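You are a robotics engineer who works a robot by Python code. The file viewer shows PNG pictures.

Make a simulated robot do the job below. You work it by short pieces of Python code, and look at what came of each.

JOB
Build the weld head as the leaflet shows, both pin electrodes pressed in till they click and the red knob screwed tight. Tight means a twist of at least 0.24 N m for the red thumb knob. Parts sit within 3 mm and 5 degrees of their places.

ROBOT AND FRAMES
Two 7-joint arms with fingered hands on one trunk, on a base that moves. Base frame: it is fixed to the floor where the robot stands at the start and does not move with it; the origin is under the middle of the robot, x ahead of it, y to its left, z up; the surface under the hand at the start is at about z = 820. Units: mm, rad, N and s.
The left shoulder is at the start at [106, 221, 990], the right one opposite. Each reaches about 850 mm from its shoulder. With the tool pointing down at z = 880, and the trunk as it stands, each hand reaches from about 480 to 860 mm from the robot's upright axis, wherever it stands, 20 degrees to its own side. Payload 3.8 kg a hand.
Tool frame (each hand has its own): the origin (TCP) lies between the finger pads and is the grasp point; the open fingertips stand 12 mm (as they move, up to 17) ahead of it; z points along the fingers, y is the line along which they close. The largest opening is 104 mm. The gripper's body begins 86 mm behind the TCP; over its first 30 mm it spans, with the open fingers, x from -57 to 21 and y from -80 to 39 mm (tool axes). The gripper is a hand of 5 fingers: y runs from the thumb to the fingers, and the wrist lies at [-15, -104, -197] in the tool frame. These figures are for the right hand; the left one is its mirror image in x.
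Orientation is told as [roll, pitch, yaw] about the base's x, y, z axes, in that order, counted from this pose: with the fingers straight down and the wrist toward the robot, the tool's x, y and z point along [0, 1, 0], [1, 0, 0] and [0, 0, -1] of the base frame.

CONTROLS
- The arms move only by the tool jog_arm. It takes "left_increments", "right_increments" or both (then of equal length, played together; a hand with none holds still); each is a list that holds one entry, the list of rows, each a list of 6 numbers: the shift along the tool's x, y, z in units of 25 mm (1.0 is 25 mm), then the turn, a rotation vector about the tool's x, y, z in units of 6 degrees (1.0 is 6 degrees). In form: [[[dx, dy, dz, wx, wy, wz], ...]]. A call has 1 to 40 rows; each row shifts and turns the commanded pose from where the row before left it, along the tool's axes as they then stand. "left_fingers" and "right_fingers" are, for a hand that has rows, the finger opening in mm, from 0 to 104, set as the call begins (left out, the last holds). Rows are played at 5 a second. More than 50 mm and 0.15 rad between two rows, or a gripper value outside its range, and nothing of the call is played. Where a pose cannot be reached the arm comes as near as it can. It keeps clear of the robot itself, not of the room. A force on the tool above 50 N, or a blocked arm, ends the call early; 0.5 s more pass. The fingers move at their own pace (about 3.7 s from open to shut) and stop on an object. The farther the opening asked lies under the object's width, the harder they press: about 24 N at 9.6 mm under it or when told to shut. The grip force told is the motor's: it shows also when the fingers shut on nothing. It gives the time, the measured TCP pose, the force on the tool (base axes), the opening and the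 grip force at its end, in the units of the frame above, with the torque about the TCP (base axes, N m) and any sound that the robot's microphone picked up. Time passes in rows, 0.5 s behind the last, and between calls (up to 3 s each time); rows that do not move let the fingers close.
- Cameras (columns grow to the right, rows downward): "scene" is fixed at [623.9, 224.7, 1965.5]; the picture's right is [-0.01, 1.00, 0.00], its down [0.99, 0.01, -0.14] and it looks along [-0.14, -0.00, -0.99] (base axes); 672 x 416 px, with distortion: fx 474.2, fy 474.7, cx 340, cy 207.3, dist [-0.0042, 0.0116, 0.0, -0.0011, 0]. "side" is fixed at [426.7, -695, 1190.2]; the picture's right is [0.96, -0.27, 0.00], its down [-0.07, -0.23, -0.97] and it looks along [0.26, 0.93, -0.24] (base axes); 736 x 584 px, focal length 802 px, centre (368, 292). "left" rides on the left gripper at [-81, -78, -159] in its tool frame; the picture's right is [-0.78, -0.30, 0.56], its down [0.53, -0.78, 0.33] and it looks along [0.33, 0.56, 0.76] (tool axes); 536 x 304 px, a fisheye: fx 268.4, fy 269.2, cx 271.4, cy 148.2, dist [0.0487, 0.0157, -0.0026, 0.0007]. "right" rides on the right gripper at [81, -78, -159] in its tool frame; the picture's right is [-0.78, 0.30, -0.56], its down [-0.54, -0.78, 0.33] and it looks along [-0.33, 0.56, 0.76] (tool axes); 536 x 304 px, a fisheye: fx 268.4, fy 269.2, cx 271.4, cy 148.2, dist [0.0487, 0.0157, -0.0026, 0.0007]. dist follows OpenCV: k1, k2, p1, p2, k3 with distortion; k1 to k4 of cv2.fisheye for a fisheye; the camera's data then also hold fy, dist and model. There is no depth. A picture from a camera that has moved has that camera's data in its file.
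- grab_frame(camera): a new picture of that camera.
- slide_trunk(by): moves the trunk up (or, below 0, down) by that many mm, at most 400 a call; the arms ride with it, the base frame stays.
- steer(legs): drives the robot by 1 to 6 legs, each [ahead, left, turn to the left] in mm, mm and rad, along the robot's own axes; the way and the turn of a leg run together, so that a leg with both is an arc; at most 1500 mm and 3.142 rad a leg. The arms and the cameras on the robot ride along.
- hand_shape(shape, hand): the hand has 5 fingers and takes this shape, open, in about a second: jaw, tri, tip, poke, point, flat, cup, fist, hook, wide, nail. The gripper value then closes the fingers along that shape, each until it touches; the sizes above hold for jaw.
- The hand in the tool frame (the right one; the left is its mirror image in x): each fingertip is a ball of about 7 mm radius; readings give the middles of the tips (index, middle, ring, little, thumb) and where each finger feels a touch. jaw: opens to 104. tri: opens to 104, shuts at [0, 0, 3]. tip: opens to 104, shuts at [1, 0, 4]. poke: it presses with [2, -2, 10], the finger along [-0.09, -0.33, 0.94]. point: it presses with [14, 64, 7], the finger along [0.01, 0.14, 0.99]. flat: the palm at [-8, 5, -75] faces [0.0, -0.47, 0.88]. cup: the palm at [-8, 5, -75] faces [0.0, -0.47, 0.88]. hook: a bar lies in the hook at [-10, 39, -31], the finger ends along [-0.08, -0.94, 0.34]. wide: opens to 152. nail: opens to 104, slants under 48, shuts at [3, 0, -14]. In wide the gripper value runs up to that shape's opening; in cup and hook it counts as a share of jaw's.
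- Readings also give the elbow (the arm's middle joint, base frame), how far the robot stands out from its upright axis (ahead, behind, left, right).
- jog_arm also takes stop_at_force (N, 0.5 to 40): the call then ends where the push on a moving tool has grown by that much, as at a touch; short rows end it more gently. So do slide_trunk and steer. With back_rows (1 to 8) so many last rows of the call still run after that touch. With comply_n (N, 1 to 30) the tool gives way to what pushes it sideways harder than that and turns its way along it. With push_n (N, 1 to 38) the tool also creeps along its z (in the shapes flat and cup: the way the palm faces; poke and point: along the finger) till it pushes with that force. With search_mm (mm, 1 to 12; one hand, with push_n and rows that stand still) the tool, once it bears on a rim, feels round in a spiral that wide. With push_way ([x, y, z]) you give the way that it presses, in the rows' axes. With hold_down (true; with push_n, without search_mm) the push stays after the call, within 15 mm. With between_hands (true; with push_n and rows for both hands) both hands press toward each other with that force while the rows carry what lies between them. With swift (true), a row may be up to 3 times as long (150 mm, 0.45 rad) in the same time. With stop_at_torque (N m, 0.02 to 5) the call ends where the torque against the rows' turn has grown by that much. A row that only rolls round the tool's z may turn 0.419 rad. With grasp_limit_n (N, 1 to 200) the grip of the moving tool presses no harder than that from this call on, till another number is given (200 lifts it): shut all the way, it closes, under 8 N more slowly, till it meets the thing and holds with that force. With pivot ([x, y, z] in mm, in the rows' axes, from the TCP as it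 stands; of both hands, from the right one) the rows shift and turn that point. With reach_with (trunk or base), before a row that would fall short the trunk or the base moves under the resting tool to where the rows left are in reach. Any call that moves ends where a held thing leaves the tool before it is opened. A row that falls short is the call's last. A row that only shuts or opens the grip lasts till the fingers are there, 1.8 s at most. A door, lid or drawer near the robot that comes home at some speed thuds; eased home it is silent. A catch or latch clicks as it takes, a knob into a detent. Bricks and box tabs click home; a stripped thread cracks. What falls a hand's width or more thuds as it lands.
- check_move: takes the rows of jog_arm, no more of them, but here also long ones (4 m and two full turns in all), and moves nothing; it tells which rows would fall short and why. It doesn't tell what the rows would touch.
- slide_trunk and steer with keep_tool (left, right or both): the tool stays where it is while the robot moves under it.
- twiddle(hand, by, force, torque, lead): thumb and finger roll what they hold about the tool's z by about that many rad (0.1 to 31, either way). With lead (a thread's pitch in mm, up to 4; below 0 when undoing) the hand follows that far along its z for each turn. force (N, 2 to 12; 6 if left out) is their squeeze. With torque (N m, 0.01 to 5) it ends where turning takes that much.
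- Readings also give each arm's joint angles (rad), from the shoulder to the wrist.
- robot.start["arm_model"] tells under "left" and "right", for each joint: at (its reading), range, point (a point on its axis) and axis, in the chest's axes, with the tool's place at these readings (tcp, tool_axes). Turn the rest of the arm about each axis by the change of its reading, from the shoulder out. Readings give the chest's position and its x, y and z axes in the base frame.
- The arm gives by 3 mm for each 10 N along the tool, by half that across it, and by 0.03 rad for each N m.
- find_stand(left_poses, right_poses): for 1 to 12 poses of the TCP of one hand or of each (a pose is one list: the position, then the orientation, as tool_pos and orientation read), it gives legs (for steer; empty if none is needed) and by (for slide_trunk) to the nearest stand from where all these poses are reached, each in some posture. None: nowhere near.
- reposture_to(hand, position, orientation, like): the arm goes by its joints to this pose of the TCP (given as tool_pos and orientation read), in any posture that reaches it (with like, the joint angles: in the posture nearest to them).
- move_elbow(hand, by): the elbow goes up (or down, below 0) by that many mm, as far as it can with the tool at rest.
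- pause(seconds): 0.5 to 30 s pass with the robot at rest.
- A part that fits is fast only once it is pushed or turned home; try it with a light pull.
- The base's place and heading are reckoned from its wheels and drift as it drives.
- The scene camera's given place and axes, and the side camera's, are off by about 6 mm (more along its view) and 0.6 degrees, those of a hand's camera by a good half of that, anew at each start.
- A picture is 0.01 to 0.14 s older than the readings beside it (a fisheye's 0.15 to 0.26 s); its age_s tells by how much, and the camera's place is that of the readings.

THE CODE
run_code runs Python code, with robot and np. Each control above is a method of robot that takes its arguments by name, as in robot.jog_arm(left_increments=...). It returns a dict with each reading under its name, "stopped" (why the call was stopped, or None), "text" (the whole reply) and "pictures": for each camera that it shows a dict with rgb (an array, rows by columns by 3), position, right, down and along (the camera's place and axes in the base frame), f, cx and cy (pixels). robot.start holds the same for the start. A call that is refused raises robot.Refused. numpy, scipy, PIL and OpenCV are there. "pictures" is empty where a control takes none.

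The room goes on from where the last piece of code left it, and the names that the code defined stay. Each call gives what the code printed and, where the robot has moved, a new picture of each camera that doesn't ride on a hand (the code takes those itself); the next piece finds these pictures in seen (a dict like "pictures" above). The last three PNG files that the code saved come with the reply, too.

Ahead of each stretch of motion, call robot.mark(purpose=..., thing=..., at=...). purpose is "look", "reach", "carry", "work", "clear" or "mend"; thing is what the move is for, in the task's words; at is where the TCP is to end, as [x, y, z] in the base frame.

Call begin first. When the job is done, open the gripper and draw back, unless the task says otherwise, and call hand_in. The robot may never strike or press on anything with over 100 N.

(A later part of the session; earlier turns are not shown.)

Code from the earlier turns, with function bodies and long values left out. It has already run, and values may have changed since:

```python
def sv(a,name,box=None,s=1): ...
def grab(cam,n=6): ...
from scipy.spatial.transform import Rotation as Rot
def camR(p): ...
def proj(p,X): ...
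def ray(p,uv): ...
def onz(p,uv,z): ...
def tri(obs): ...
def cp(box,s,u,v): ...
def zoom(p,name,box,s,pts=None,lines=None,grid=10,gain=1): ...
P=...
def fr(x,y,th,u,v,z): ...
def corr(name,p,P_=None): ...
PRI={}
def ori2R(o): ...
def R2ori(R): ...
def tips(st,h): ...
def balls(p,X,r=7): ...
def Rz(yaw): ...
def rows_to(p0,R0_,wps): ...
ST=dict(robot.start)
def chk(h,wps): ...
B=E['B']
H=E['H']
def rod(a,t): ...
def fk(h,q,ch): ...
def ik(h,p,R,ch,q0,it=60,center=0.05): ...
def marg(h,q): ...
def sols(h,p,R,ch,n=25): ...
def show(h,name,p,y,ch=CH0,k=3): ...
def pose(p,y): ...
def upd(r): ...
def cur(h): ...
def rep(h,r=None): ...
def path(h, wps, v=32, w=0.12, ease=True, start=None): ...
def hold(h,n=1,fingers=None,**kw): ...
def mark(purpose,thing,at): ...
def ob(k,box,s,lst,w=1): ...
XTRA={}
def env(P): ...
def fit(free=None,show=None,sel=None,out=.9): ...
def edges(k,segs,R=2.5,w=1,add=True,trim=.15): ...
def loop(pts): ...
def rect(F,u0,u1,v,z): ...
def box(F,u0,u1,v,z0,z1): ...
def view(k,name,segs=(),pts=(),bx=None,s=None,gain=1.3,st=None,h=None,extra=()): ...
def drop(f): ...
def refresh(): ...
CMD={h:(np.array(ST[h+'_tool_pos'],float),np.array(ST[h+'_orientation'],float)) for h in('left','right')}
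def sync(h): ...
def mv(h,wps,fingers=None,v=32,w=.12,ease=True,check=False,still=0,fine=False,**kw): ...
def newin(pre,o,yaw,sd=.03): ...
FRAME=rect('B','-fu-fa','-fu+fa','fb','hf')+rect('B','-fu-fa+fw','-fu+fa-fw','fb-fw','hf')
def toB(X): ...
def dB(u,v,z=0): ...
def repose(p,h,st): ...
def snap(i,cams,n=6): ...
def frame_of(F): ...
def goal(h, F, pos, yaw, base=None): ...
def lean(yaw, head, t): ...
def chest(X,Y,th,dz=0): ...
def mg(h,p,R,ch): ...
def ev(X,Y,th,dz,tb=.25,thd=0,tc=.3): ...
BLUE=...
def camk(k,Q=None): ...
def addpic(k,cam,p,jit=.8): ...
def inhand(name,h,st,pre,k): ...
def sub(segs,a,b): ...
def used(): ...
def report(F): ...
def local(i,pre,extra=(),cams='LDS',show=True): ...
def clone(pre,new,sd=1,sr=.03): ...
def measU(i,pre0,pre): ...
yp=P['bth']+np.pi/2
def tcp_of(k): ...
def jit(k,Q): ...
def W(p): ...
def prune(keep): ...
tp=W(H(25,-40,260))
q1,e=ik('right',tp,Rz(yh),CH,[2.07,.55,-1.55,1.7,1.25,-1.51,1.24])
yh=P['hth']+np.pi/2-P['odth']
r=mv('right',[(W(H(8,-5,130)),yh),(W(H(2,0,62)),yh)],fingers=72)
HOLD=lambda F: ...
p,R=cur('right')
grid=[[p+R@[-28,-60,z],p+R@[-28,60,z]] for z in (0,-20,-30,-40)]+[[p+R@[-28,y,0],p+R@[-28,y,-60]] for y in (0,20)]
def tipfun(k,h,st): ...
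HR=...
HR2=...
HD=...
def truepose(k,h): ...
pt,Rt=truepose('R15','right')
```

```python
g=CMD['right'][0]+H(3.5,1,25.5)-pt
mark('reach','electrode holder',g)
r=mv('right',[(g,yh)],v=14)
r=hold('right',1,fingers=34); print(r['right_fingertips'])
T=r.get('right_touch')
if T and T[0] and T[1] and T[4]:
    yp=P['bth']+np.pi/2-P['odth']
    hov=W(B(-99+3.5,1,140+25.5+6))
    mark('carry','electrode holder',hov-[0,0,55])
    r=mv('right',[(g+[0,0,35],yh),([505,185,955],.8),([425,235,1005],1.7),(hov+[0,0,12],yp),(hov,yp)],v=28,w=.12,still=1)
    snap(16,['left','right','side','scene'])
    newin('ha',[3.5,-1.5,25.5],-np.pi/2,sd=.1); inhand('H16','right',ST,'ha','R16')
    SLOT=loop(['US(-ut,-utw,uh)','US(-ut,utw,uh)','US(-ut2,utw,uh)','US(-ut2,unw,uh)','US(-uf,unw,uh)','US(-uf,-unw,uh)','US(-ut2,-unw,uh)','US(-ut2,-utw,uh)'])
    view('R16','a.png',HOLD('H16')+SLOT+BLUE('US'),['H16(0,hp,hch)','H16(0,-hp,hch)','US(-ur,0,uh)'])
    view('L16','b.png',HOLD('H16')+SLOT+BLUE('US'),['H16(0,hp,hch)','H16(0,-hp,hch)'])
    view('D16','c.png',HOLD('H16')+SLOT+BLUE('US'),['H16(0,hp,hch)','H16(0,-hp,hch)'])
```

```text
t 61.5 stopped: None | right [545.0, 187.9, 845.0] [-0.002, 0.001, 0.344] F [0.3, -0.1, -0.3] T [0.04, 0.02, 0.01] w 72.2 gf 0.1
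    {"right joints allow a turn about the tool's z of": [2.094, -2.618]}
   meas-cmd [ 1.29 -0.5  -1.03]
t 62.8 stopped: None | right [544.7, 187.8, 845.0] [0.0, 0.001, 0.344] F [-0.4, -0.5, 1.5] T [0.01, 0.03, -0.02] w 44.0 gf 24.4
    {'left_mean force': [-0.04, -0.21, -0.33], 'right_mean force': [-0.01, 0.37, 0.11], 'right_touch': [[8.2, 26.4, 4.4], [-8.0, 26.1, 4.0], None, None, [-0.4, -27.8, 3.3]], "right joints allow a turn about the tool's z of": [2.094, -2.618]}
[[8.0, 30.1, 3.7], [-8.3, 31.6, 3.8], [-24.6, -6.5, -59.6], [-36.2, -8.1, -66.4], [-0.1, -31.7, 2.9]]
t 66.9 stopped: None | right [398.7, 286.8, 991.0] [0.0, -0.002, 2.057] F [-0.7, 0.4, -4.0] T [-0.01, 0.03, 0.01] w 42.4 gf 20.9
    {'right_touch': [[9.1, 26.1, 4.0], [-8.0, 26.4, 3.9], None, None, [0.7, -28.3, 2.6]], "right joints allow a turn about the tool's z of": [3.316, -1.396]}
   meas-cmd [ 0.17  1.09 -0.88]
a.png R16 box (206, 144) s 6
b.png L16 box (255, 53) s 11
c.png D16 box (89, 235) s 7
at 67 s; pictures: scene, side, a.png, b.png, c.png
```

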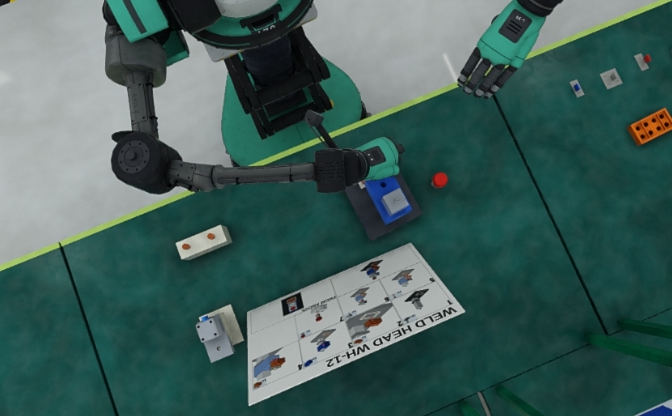

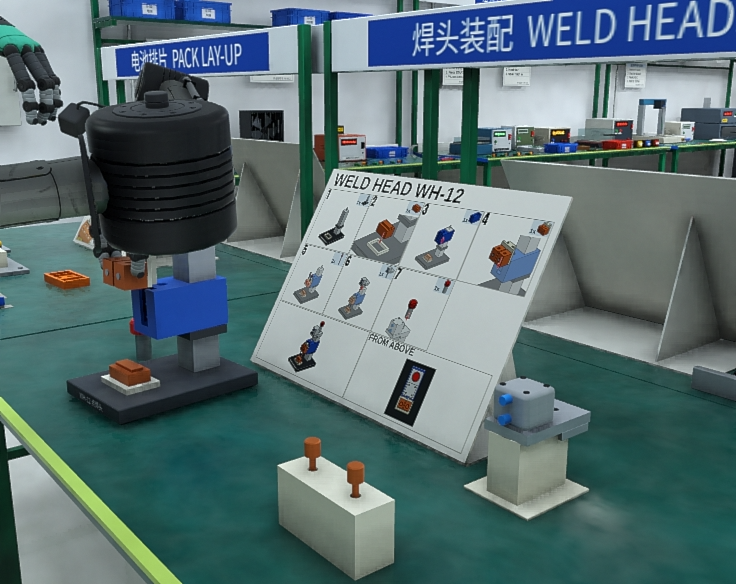

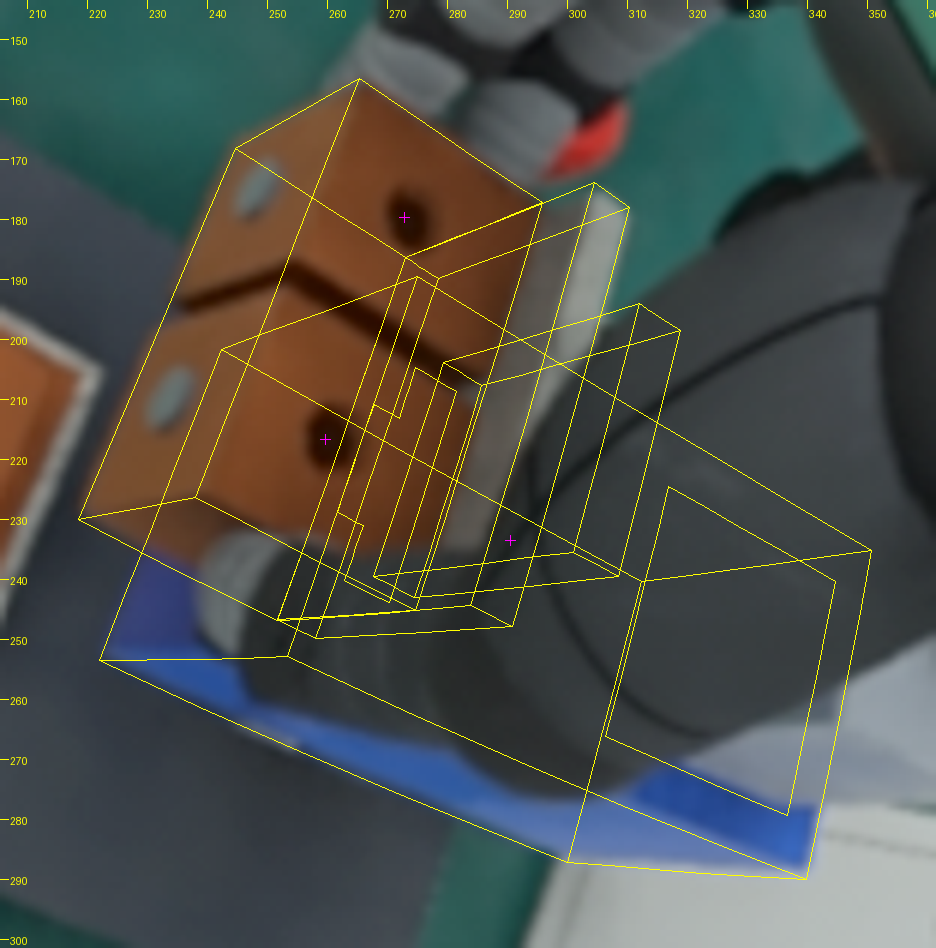

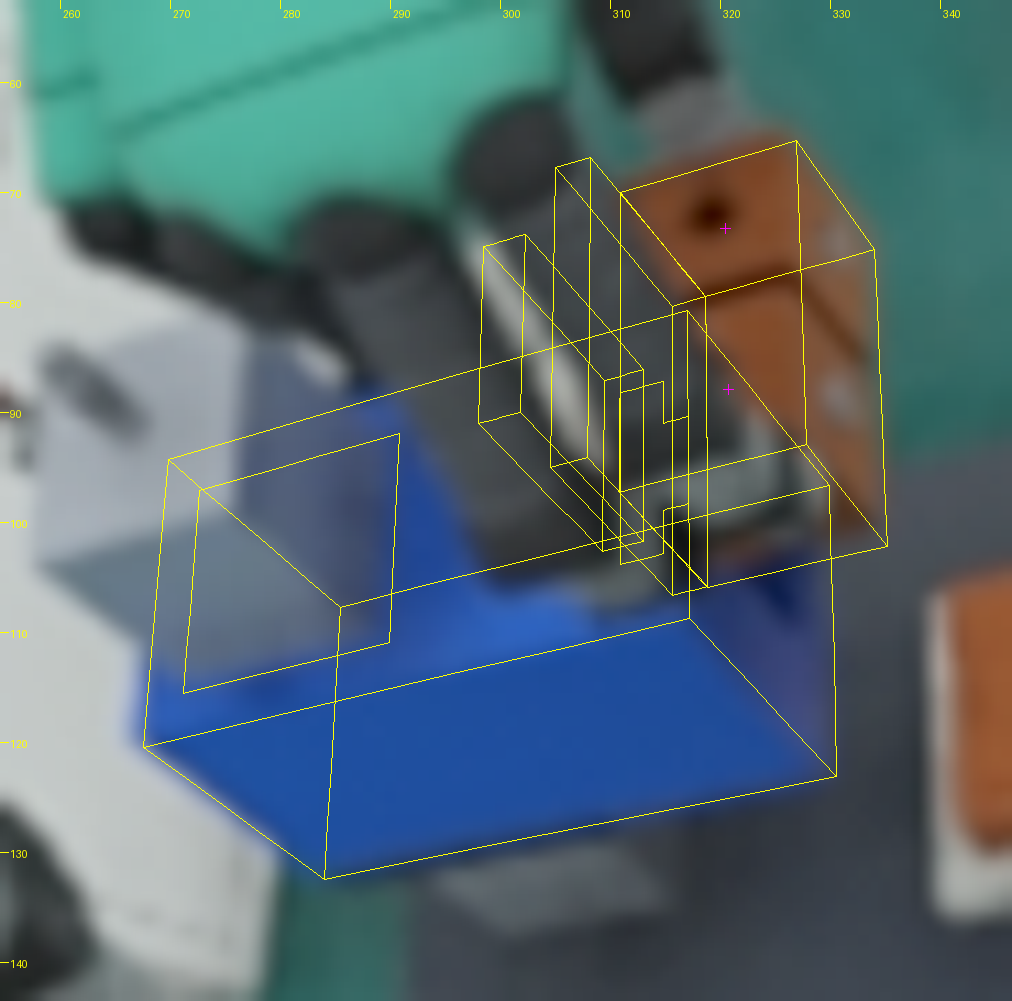

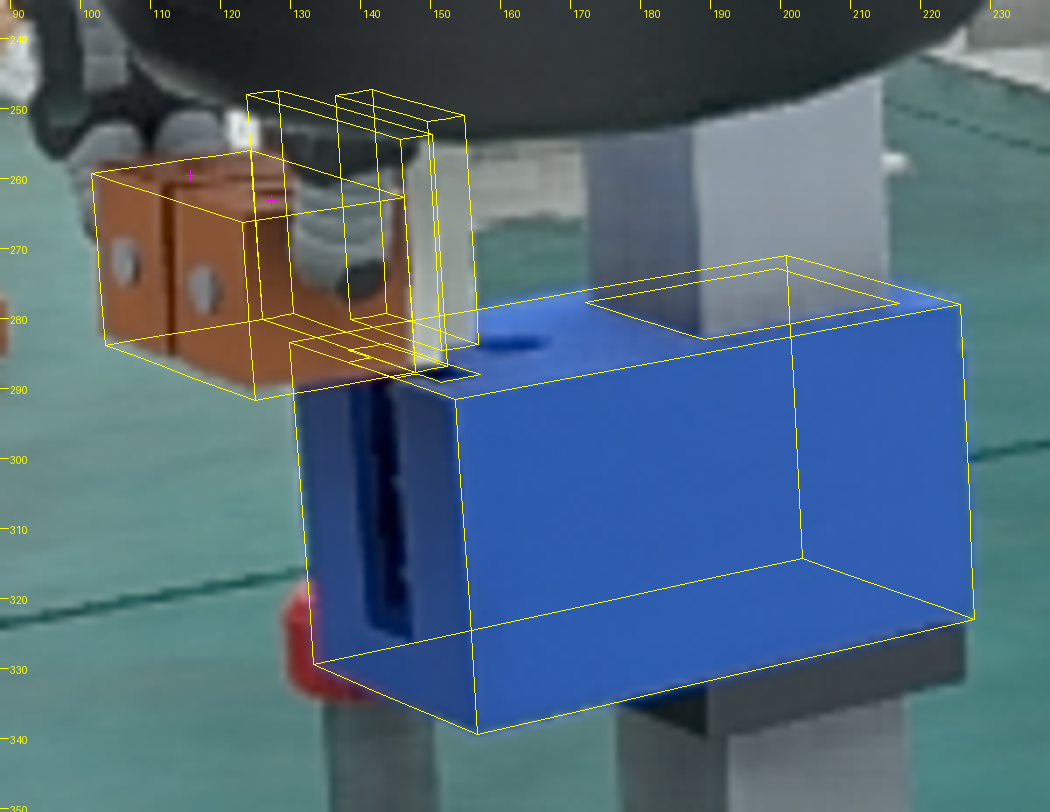

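```python
HRh=[('H(-hcf,hcw,hch)','H(hpf,hcw,hch)'),('H(-hcf,hcw,0)','H(-hcf,hcw,hch)'),('H(-hcf,-hcw,0)','H(-hcf,-3,0)'),('H(-hcf,3,0)','H(-hcf,hcw,0)'),('H(hpf,-5,hth_)','H(hpf,hpw,hth_)'),('H(hpf,-18,hch)','H(hpf,hpw,hch)'),('H(hpb,5,hth_)','H(hpb,hpw,hth_)'),('H(hpf,hpw,hth_)','H(hpb,hpw,hth_)'),('H(-hcf,-hcw,0)','H(4,-hcw,0)')]
BR=[('US(-uf,-uw,0)','US(-50,-uw,0)'),('US(-25,-uw,0)','US(ub,-uw,0)'),('US(-uf,-uw,0)','US(-uf,-12,0)'),('US(ub,-uw,0)','US(ub,-uw,uh)'),('US(-uf,-uw,0)','US(-uf,-uw,30)'),('US(ub,-uw,uh)','US(ub,-18,uh)'),FRAME[1],FRAME[2]]
HL=[('H(-hcf,-hcw,hch)','H(10,-hcw,hch)'),('H(-hcf,-hcw,hch)','H(-hcf,-hcw,0)'),('H(-hcf,-hcw,0)','H(-hcf,hcw,0)')]
BL=[('US(-uf,uw,0)','US(-30,uw,0)'),('US(ub,uw,0)','US(ub,uw,uh)'),('US(-uf,uw,0)','US(-uf,0,0)'),('US(-60,uw,uh)','US(-20,uw,uh)'),FRAME[2],FRAME[3],('B(cw,cw,hc)','B(-cw,cw,hc)'),('B(-cw,-cw,hc)','B(-cw,cw,hc)')]
HD2=[('H(-hcf,hcw,0)','H(-hcf,hcw,20)'),('H(-hcf,hcw,0)','H(-hcf,-hcw,0)'),('H(-hcf,-hcw,0)','H(10,-hcw,0)'),('H(-hcf,-hcw,0)','H(-hcf,-hcw,hch)'),('H(hpf,-hpw,0)','H(hpf,-hpw,hch)'),('H(htb,-htw,0)','H(htb,-htw,28)')]
def measH(i,pre,hole=None):
    F=f'H{i}'
    for it in range(2):
        drop(lambda o:o[0][1:]==str(i))
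        edges(f'R{i}',sub(HRh,'H',F)+BR,R=2.5-it); edges(f'L{i}',sub(HL,'H',F)+BL,R=2.5-it); edges(f'D{i}',sub(HD2,'H',F),R=2.5-it)
        local(i,pre,cams='RLD',show=it==1)
    F=env(P)[F]; report(F); US=env(P)['US']; o,Ro=frame_of(US)
    print('T centre in slide frame',Ro.T@(F((P['htf']+P['htb'])/2,0,0)-o),'slot at',-(P['ut']+P['ut2'])/2,P['uh']); return F
H16=measH(16,'ha')
```

```text
R16 -0.5 0.0 | -0.9 -0.6 | -0.8 -0.7 | -0.7 -0.8 | 0.5 0.5 | 0.3 0.3 | 0.4 0.3 | 0.5 | -1.0 -1.1 | -1.2 -1.2 | -1.1 -0.9 | 0.0 0.1 | -1.2 -1.2 | 1.8 | -0.2 | -0.6 -0.4 | 0.6 0.6 |
L16 1.3 | -0.5 | 0.4 0.2 | 0.0 0.1 | -0.3 -0.1 | -0.7 | 0.3 0.3 | 0.6 0.7 | -0.2 -0.3 | -0.8 -0.8 | 1.0 1.0 |
D16 -0.4 -0.1 | -1.4 -1.3 | -1.7 -0.8 | 0.0 -0.1 | -0.1 0.4 | 0.1 0.2 |
rms 0.30 {'D16': 0.18, 'L16': 0.22, 'R16': 0.37}

out R16 (US(-uf,-uw,0))*0.5000+(US(-uf,-uw,30))*0.5000 [-2.49  0.  ]
R16 0.4 0.3 | -0.1 -0.1 | -0.1 0.0 | 0.0 0.0 | -0.3 -0.2 | 0.0 0.2 | -0.1 0.0 | 0.4 | -0.5 -0.5 | -0.5 -0.5 | -0.2 0.0 | 0.2 0.2 | -0.1 -0.1 | 1.4! | 0.2 | -0.6 -0.3 | 0.2 0.3 |
L16 0.2 | -0.3 | 0.2 -0.1 | -0.1 -0.1 | -0.1 0.2 | -0.2 | 0.1 0.0 | 0.7 0.6 | 0.2 0.1 | -0.4 -0.4 | 0.4 0.4 |
D16 0.0 0.0 | -0.3 -0.2 | -0.3 0.1 | 0.2 -0.2 | 0.3 0.4 | 0.3 0.2 |
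rms 0.18 {'D16': 0.15, 'L16': 0.21, 'R16': 0.16}
hax=4.5±0.2, hay=-1.2±0.2, haz=25.2±0.3, haath=0.007±0.012, habth=0.052±0.011, hacth=-1.573±0.006, R16_0=0.5±0.2, R16_1=-1.1±0.3, R16_2=1.1±0.3, R16_3=-0.3±2.0, R16_4=0.8±1.6, R16_5=-0.6±1.8, L16_0=-0.2±0.6, L16_1=-0.3±0.6, L16_2=-1.5±0.6, L16_3=-2.3±1.8, L16_4=1.2±1.8, L16_5=1.6±2.0
in B: [-99.48  -0.48 146.54] rot (mrad about u,v,z): [-4.65 53.28 -5.53]
T centre in slide frame [-67.19  -0.54  65.13] slot at -66.68797071068651 60.11644635504587
at 67 s; pictures: none, as the robot has not moved
```

```python
US=env(P)['US']; u0=-(P['ut']+P['ut2'])/2-(P['htf']+P['htb'])/2
g,o=goal('right',H16,US(u0,0,P['uh']+2.5),P['bth']); print(g,o)
def goal(h,F,pos,yaw,k):
    o,Ro=frame_of(F); dR=Rot.from_rotvec([0,0,yaw]).as_matrix()@Ro.T
    pm=truepose(k,h)[0]; pc,oc=CMD[h]
    return pos+dR@(pm-o)+(pc-pm), R2ori(dR@ori2R(oc))
g,o=goal('right',H16,US(u0,0,P['uh']+2.5),P['bth'],'R16'); print(g,o,CMD['right'])
r=mv('right',[(g,o)],v=3,w=.04,still=1)
snap(17,['left','right','side']); clone('ha','hq'); inhand('H17','right',ST,'hq','R17')
H17=measH(17,'hq')
view('D17','c.png',HOLD('H17')+SLOT,bx=(90,240,180,310))
zoom(D17,'b.png',(90,240,180,310),12,gain=1.3)
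```

```text
[397.69 285.55 987.73] [-0.05 -0.    2.07]
[397.63 285.51 987.72] [-0.05 -0.    2.07] (array([398.53, 285.71, 991.88]), array([0.  , 0.  , 2.06]))
t 67.8 stopped: None | right [398.7, 283.9, 987.2] [-0.052, -0.005, 2.067] F [0.6, -0.7, -4.8] T [-0.02, 0.02, 0.0] w 42.4 gf 21.8
    {'right_touch': [[8.8, 25.8, 4.1], [-8.5, 26.4, 3.7], None, None, [-0.9, -28.3, 2.5]], "right joints allow a turn about the tool's z of": [3.316, -1.396]}
   meas-cmd [ 1.07 -1.61 -0.52]
R17 0.4 0.1 | 0.1 -0.1 | 0.1 0.2 | 0.1 0.0 | -0.3 -0.2 | 0.0 0.2 | 0.0 0.0 | 0.2 | -0.5 -0.5 | 2.2 2.1 | 1.8 1.7 | 0.9 0.6 | 1.9 1.8 | 1.8 2.1 | 1.0 | 0.5 0.5 | -2.4! -2.5! |
L17 -0.1 | 0.2 | 0.7 0.5 | 0.2 0.2 | -0.2 0.1 | -0.4 | 0.5 0.5 | 0.4 0.3 | 0.0 -0.1 | -0.9 -1.0 | 0.9 1.0 |
D17 -0.1 -0.2 | -0.5 -0.3 | -0.4 -0.2 | -0.4 -0.6 | -0.4 -0.4 | -0.3 -0.6 |
rms 0.18 {'R17': 0.17, 'D17': 0.15, 'L17': 0.21}

R17 0.3 0.1 | -0.1 -0.2 | 0.0 0.0 | -0.1 -0.2 | -0.3 -0.2 | 0.0 0.2 | 0.0 0.0 | 0.3 | -0.4 -0.4 | 0.3 0.3 | 0.1 0.1 | 0.6 0.4 | 0.1 0.1 | -0.2 0.1 | 0.5 | -0.1 -0.1 | -0.6 -0.7 |
L17 0.2 | -0.4 | 0.2 0.0 | -0.2 -0.1 | -0.1 0.2 | 0.0 | 0.1 0.1 | 0.6 0.5 | 0.3 0.2 | -0.3 -0.4 | 0.3 0.4 |
D17 0.4 0.2 | -0.4 -0.3 | -0.2 0.1 | 0.1 0.0 | 0.2 0.1 | 0.3 0.0 |
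rms 0.18 {'R17': 0.18, 'D17': 0.15, 'L17': 0.21}
hqx=4.3±0.2, hqy=-1.1±0.2, hqz=25.5±0.3, hqath=0.009±0.011, hqbth=0.048±0.010, hqcth=-1.576±0.005, R17_0=-0.6±0.2, R17_1=1.3±0.3, R17_2=0.3±0.3, R17_3=2.8±2.0, R17_4=7.8±1.6, R17_5=0.4±1.7, L17_0=-0.1±0.6, L17_1=-0.1±0.6, L17_2=-1.6±0.6, L17_3=-1.2±1.8, L17_4=0.8±1.9, L17_5=1.5±2.0
in B: [-99.2   -0.06 141.49] rot (mrad about u,v,z): [1.77 1.11 1.94]
T centre in slide frame [-66.88   0.12  61.77] slot at -66.68797071068651 60.11644635504587
c.png D17 box (90, 240) s 12
at 68 s; pictures: scene, side, c.png, b.png
```

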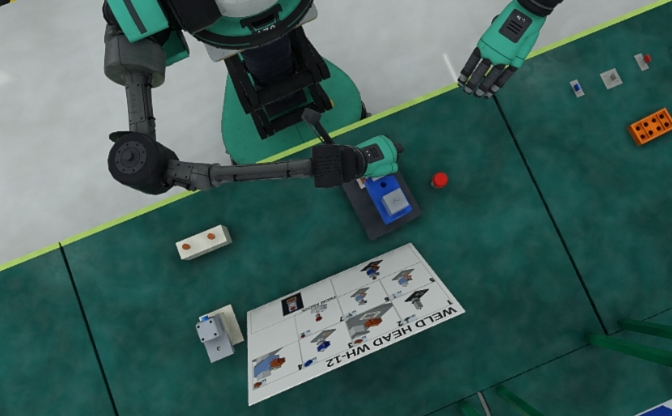

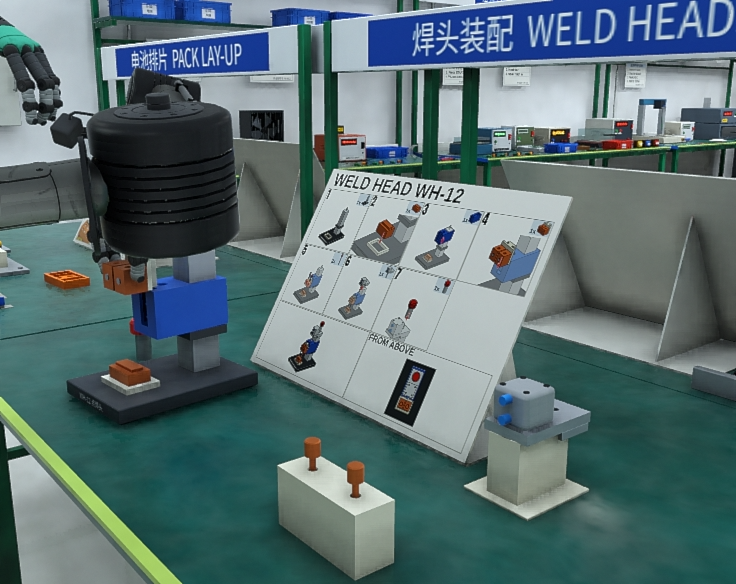

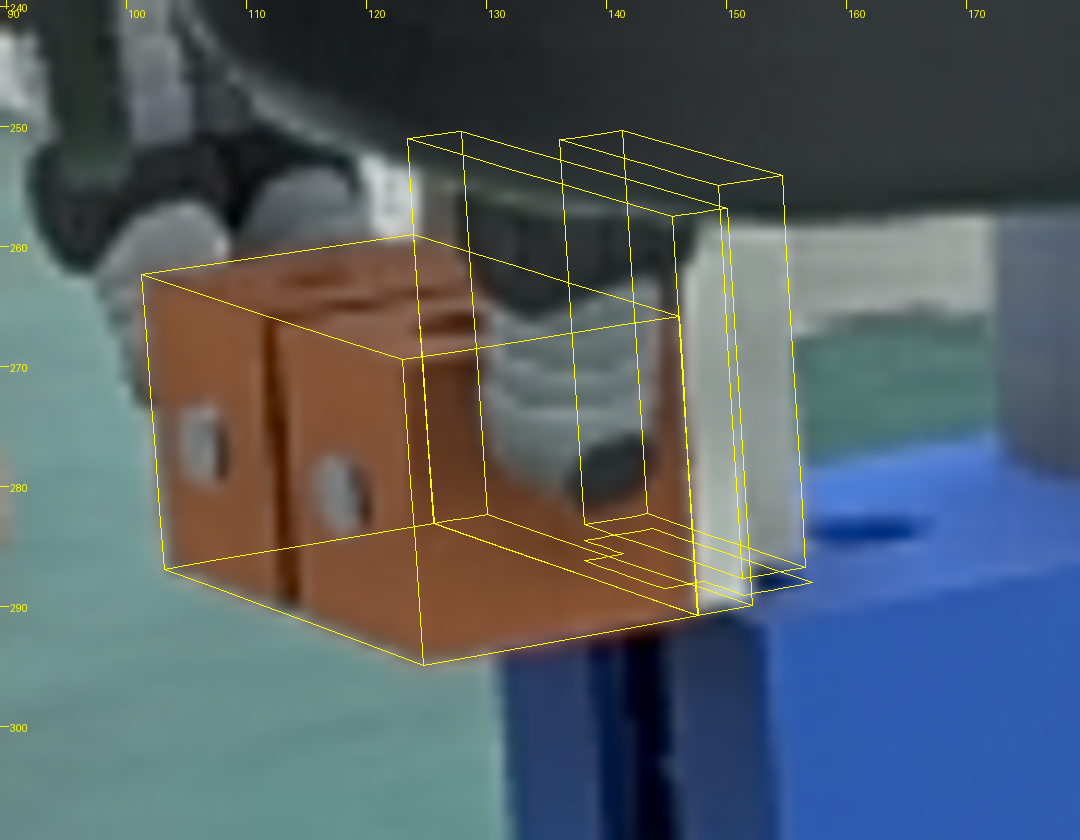

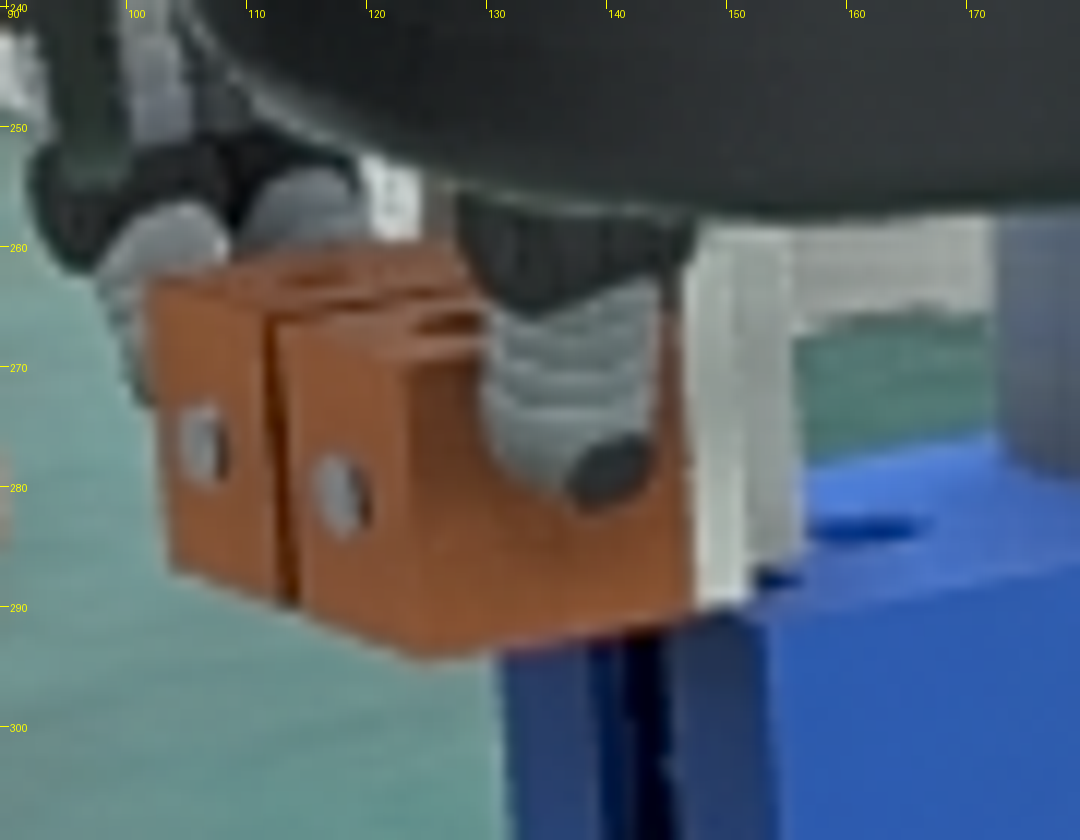

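```python
p0,o0=CMD['right']; p0=p0+dB(.15,-.1,0)
r=mv('right',[(p0-[0,0,9],o0)],v=1.5,stop_at_force=3.5)
if not r['stopped']:
    r=mv('right',[(p0-[0,0,54],o0)],v=4,stop_at_force=7)
snap(18,['left','right','side'])
clone('hq','hr'); inhand('H18','right',ST,'hr','R18')
view('D18','c.png',HOLD('H18')+SLOT,bx=(90,240,190,350))
view('R18','a.png',HOLD('H18'),bx=(190,130,360,304))
zoom(L18,'b.png',(250,50,370,150),9)
```

```text
t 69.7 stopped: stopped in row 7 (right hand): the force on the tool changed by as much as was asked; the commanded pose now lies on the row's line, as far along as the tool got | right [397.4, 286.3, 984.4] [-0.053, -0.002, 2.066] F [-0.7, -1.2, -2.0] T [-0.02, -0.04, 0.01] w 42.7 gf 21.6
    {'right_touch': [[9.0, 25.6, 4.1], [-8.3, 27.1, 4.3], None, None, [0.2, -27.3, 3.3]], "right joints allow a turn about the tool's z of": [3.491, -1.396], 'stopped in row 7 (right hand)': "the force on the tool changed by as much as was asked; the commanded pose now lies on the row's line, as far along as the tool got"}
   meas-cmd [-0.41  0.81  5.68]
c.png D18 box (90, 240) s 10
a.png R18 box (190, 130) s 6
at 70 s; pictures: scene, side, c.png, a.png, b.png
```

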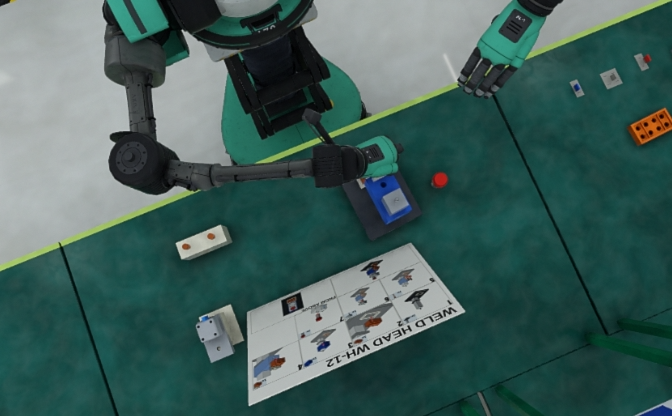

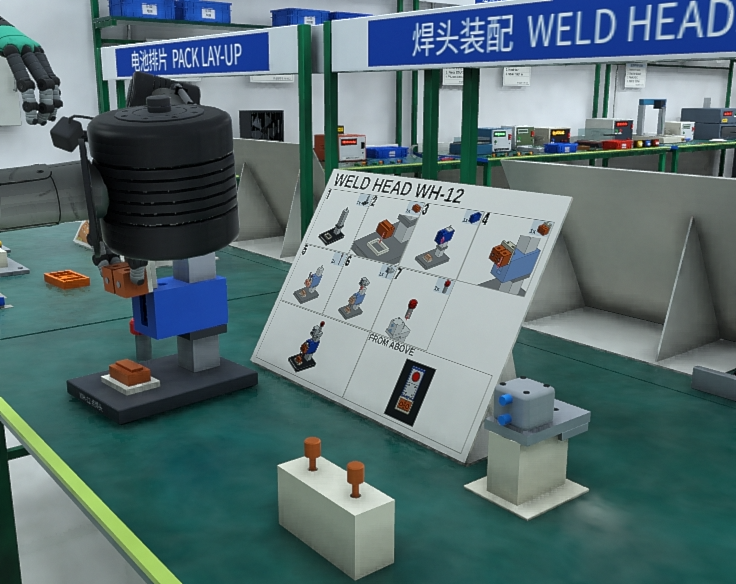

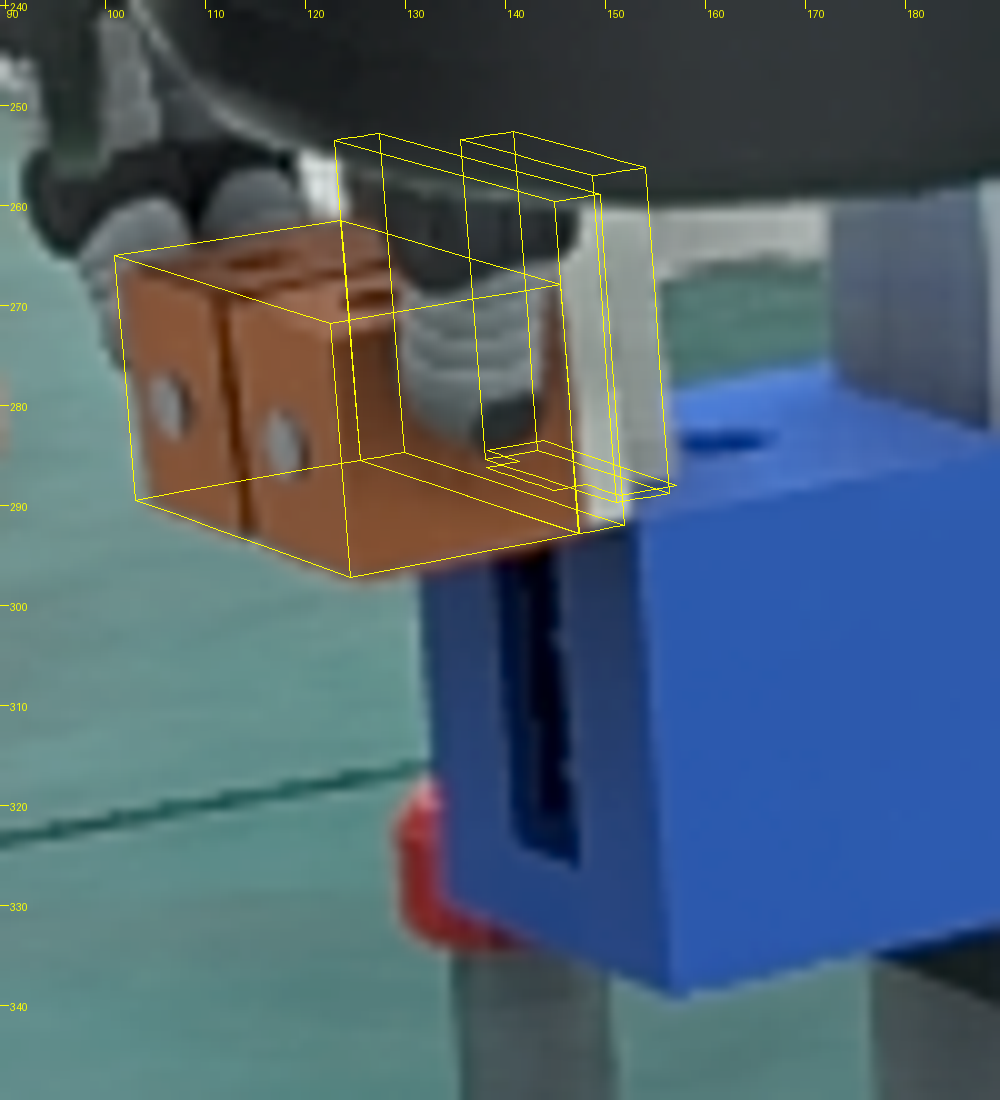

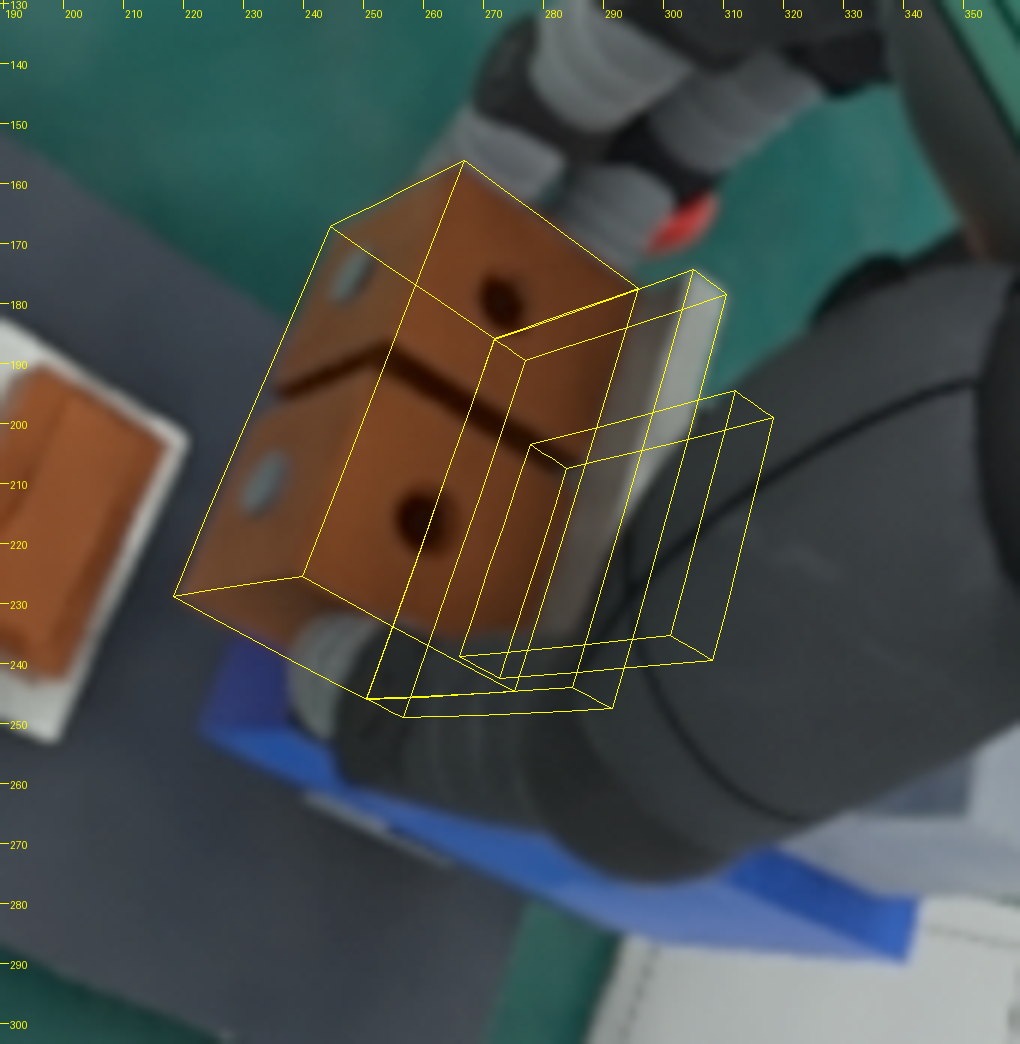

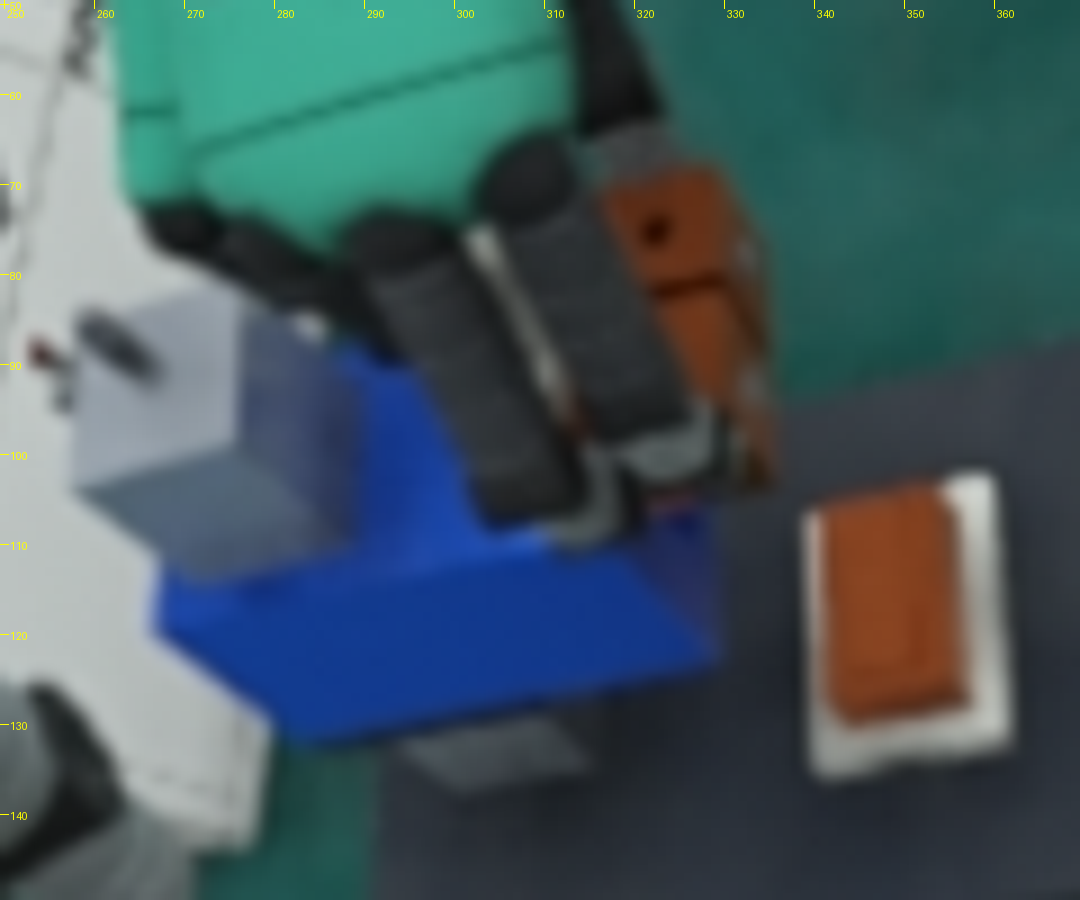

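```python
PRI['hrbth']=(0,.1)
H18=measH(18,'hr')
o,Ro=frame_of(US)
for n,a in [('T back L',(P['htb'],16,0)),('T back R',(P['htb'],-16,0)),('T front R',(P['htf'],-16,0)),('plate back R',(P['hpb'],-27,0)),('plate back L',(P['hpb'],27,0))]: print(n,Ro.T@(H18(*a)-o),Ro.T@(H17(*a)-o))
print({k:round(P[k],2) for k in ['ut','ut2','uf','utw','unw','htb','htf','hpb','htw','hnw','uh']})
D18=grab('side',16); addpic('D18','side',D18)
zoom(D18,'a.png',(130,270,170,305),26,gain=1.3); zoom(D17,'b.png',(130,270,170,305),26,gain=1.3); view('D14','c.png',SLOT,bx=(130,270,170,305),s=26)
```

```text
R18 0.6 0.0 | 0.6 -0.1 | 0.7 0.7 | 1.0 0.8 | -0.8 -0.5 | 0.0 0.3 | -0.2 0.0 | -0.3 | -0.1 -0.3 | -1.2 -1.2 | -1.0 -0.8 | 0.3 0.3 | -0.9 -1.1 | 1.2 2.4! | 1.0 | -0.3 -0.3 | 0.7 0.7 |
L18 0.4 | 0.0 | 0.9 0.6 | -0.1 -0.1 | -0.2 -0.1 | -0.2 | 0.0 0.1 | 0.8 0.7 | 0.3 0.2 | -0.6 -0.6 | 1.1 0.7 |
D18 0.9 0.5 | 0.1 0.1 | 0.7 0.7 | 0.3 0.1 | 0.7 0.4 | 0.9 0.5 |
rms 0.25 {'L18': 0.24, 'R18': 0.29, 'D18': 0.12}

out R18 (US(-uf,-uw,0))*0.6750+(US(-uf,-uw,30))*0.3250 [-1.76  0.  ]
R18 0.3 0.2 | 0.0 -0.2 | 0.0 -0.1 | 0.1 -0.2 | -0.3 -0.1 | 0.1 0.2 | 0.0 0.0 | 0.2 | -0.3 -0.4 | -0.5 -0.5 | -0.2 0.1 | 0.1 0.2 | -0.1 -0.2 | 1.4! -1.0 | 0.6 | -0.5 -0.4 | 0.1 0.2 |
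L18 0.2 | -0.1 | 0.3 -0.1 | -0.1 -0.1 | 0.1 0.2 | 0.1 | 0.0 0.0 | 0.7 0.6 | 0.4 0.3 | -0.4 -0.5 | 0.7 0.3 |
D18 0.1 0.0 | -0.2 -0.3 | -0.4 0.1 | -0.1 -0.1 | 0.2 0.2 | 0.3 0.1 |
rms 0.19 {'L18': 0.25, 'R18': 0.18, 'D18': 0.12}
hrx=3.5±0.2, hry=-1.1±0.2, hrz=25.5±0.3, hrath=0.010±0.012, hrbth=0.004±0.010, hrcth=-1.584±0.005, R18_0=0.6±0.2, R18_1=-0.9±0.3, R18_2=-0.3±0.3, R18_3=0.4±2.0, R18_4=1.3±1.6, R18_5=-0.6±1.8, L18_0=-0.1±0.6, L18_1=-0.5±0.6, L18_2=-1.4±0.6, L18_3=-1.7±1.8, L18_4=-0.3±1.9, L18_5=1.5±2.0
in B: [-98.21  -0.05 138.01] rot (mrad about u,v,z): [ -6.93 -48.46  -8.  ]
T centre in slide frame [-65.93  -0.19  59.89] slot at -66.68797071068651 60.11644635504587
T back L [-62.24  15.78  59.94] [-63.34  16.13  61.78]
T back R [-62.51 -16.22  60.16] [-63.29 -15.87  61.72]
T front R [-69.63 -16.16  59.84] [-70.42 -15.88  61.76]
plate back R [-74.83 -27.11  59.69] [-75.51 -26.89  61.77]
plate back L [-74.37  26.88  59.32] [-75.59  27.11  61.86]
{'ut': np.float64(62.86), 'ut2': np.float64(70.51), 'uf': np.float64(74.99), 'utw': np.float64(16.37), 'unw': np.float64(8.25), 'htb': np.float64(35.91), 'htf': np.float64(28.78), 'hpb': np.float64(23.67), 'htw': np.float64(16.18), 'hnw': np.float64(7.91), 'uh': np.float64(60.12)}
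c.png D14 box (130, 270) s 26
at 70 s; pictures: a.png, b.png, c.png
```

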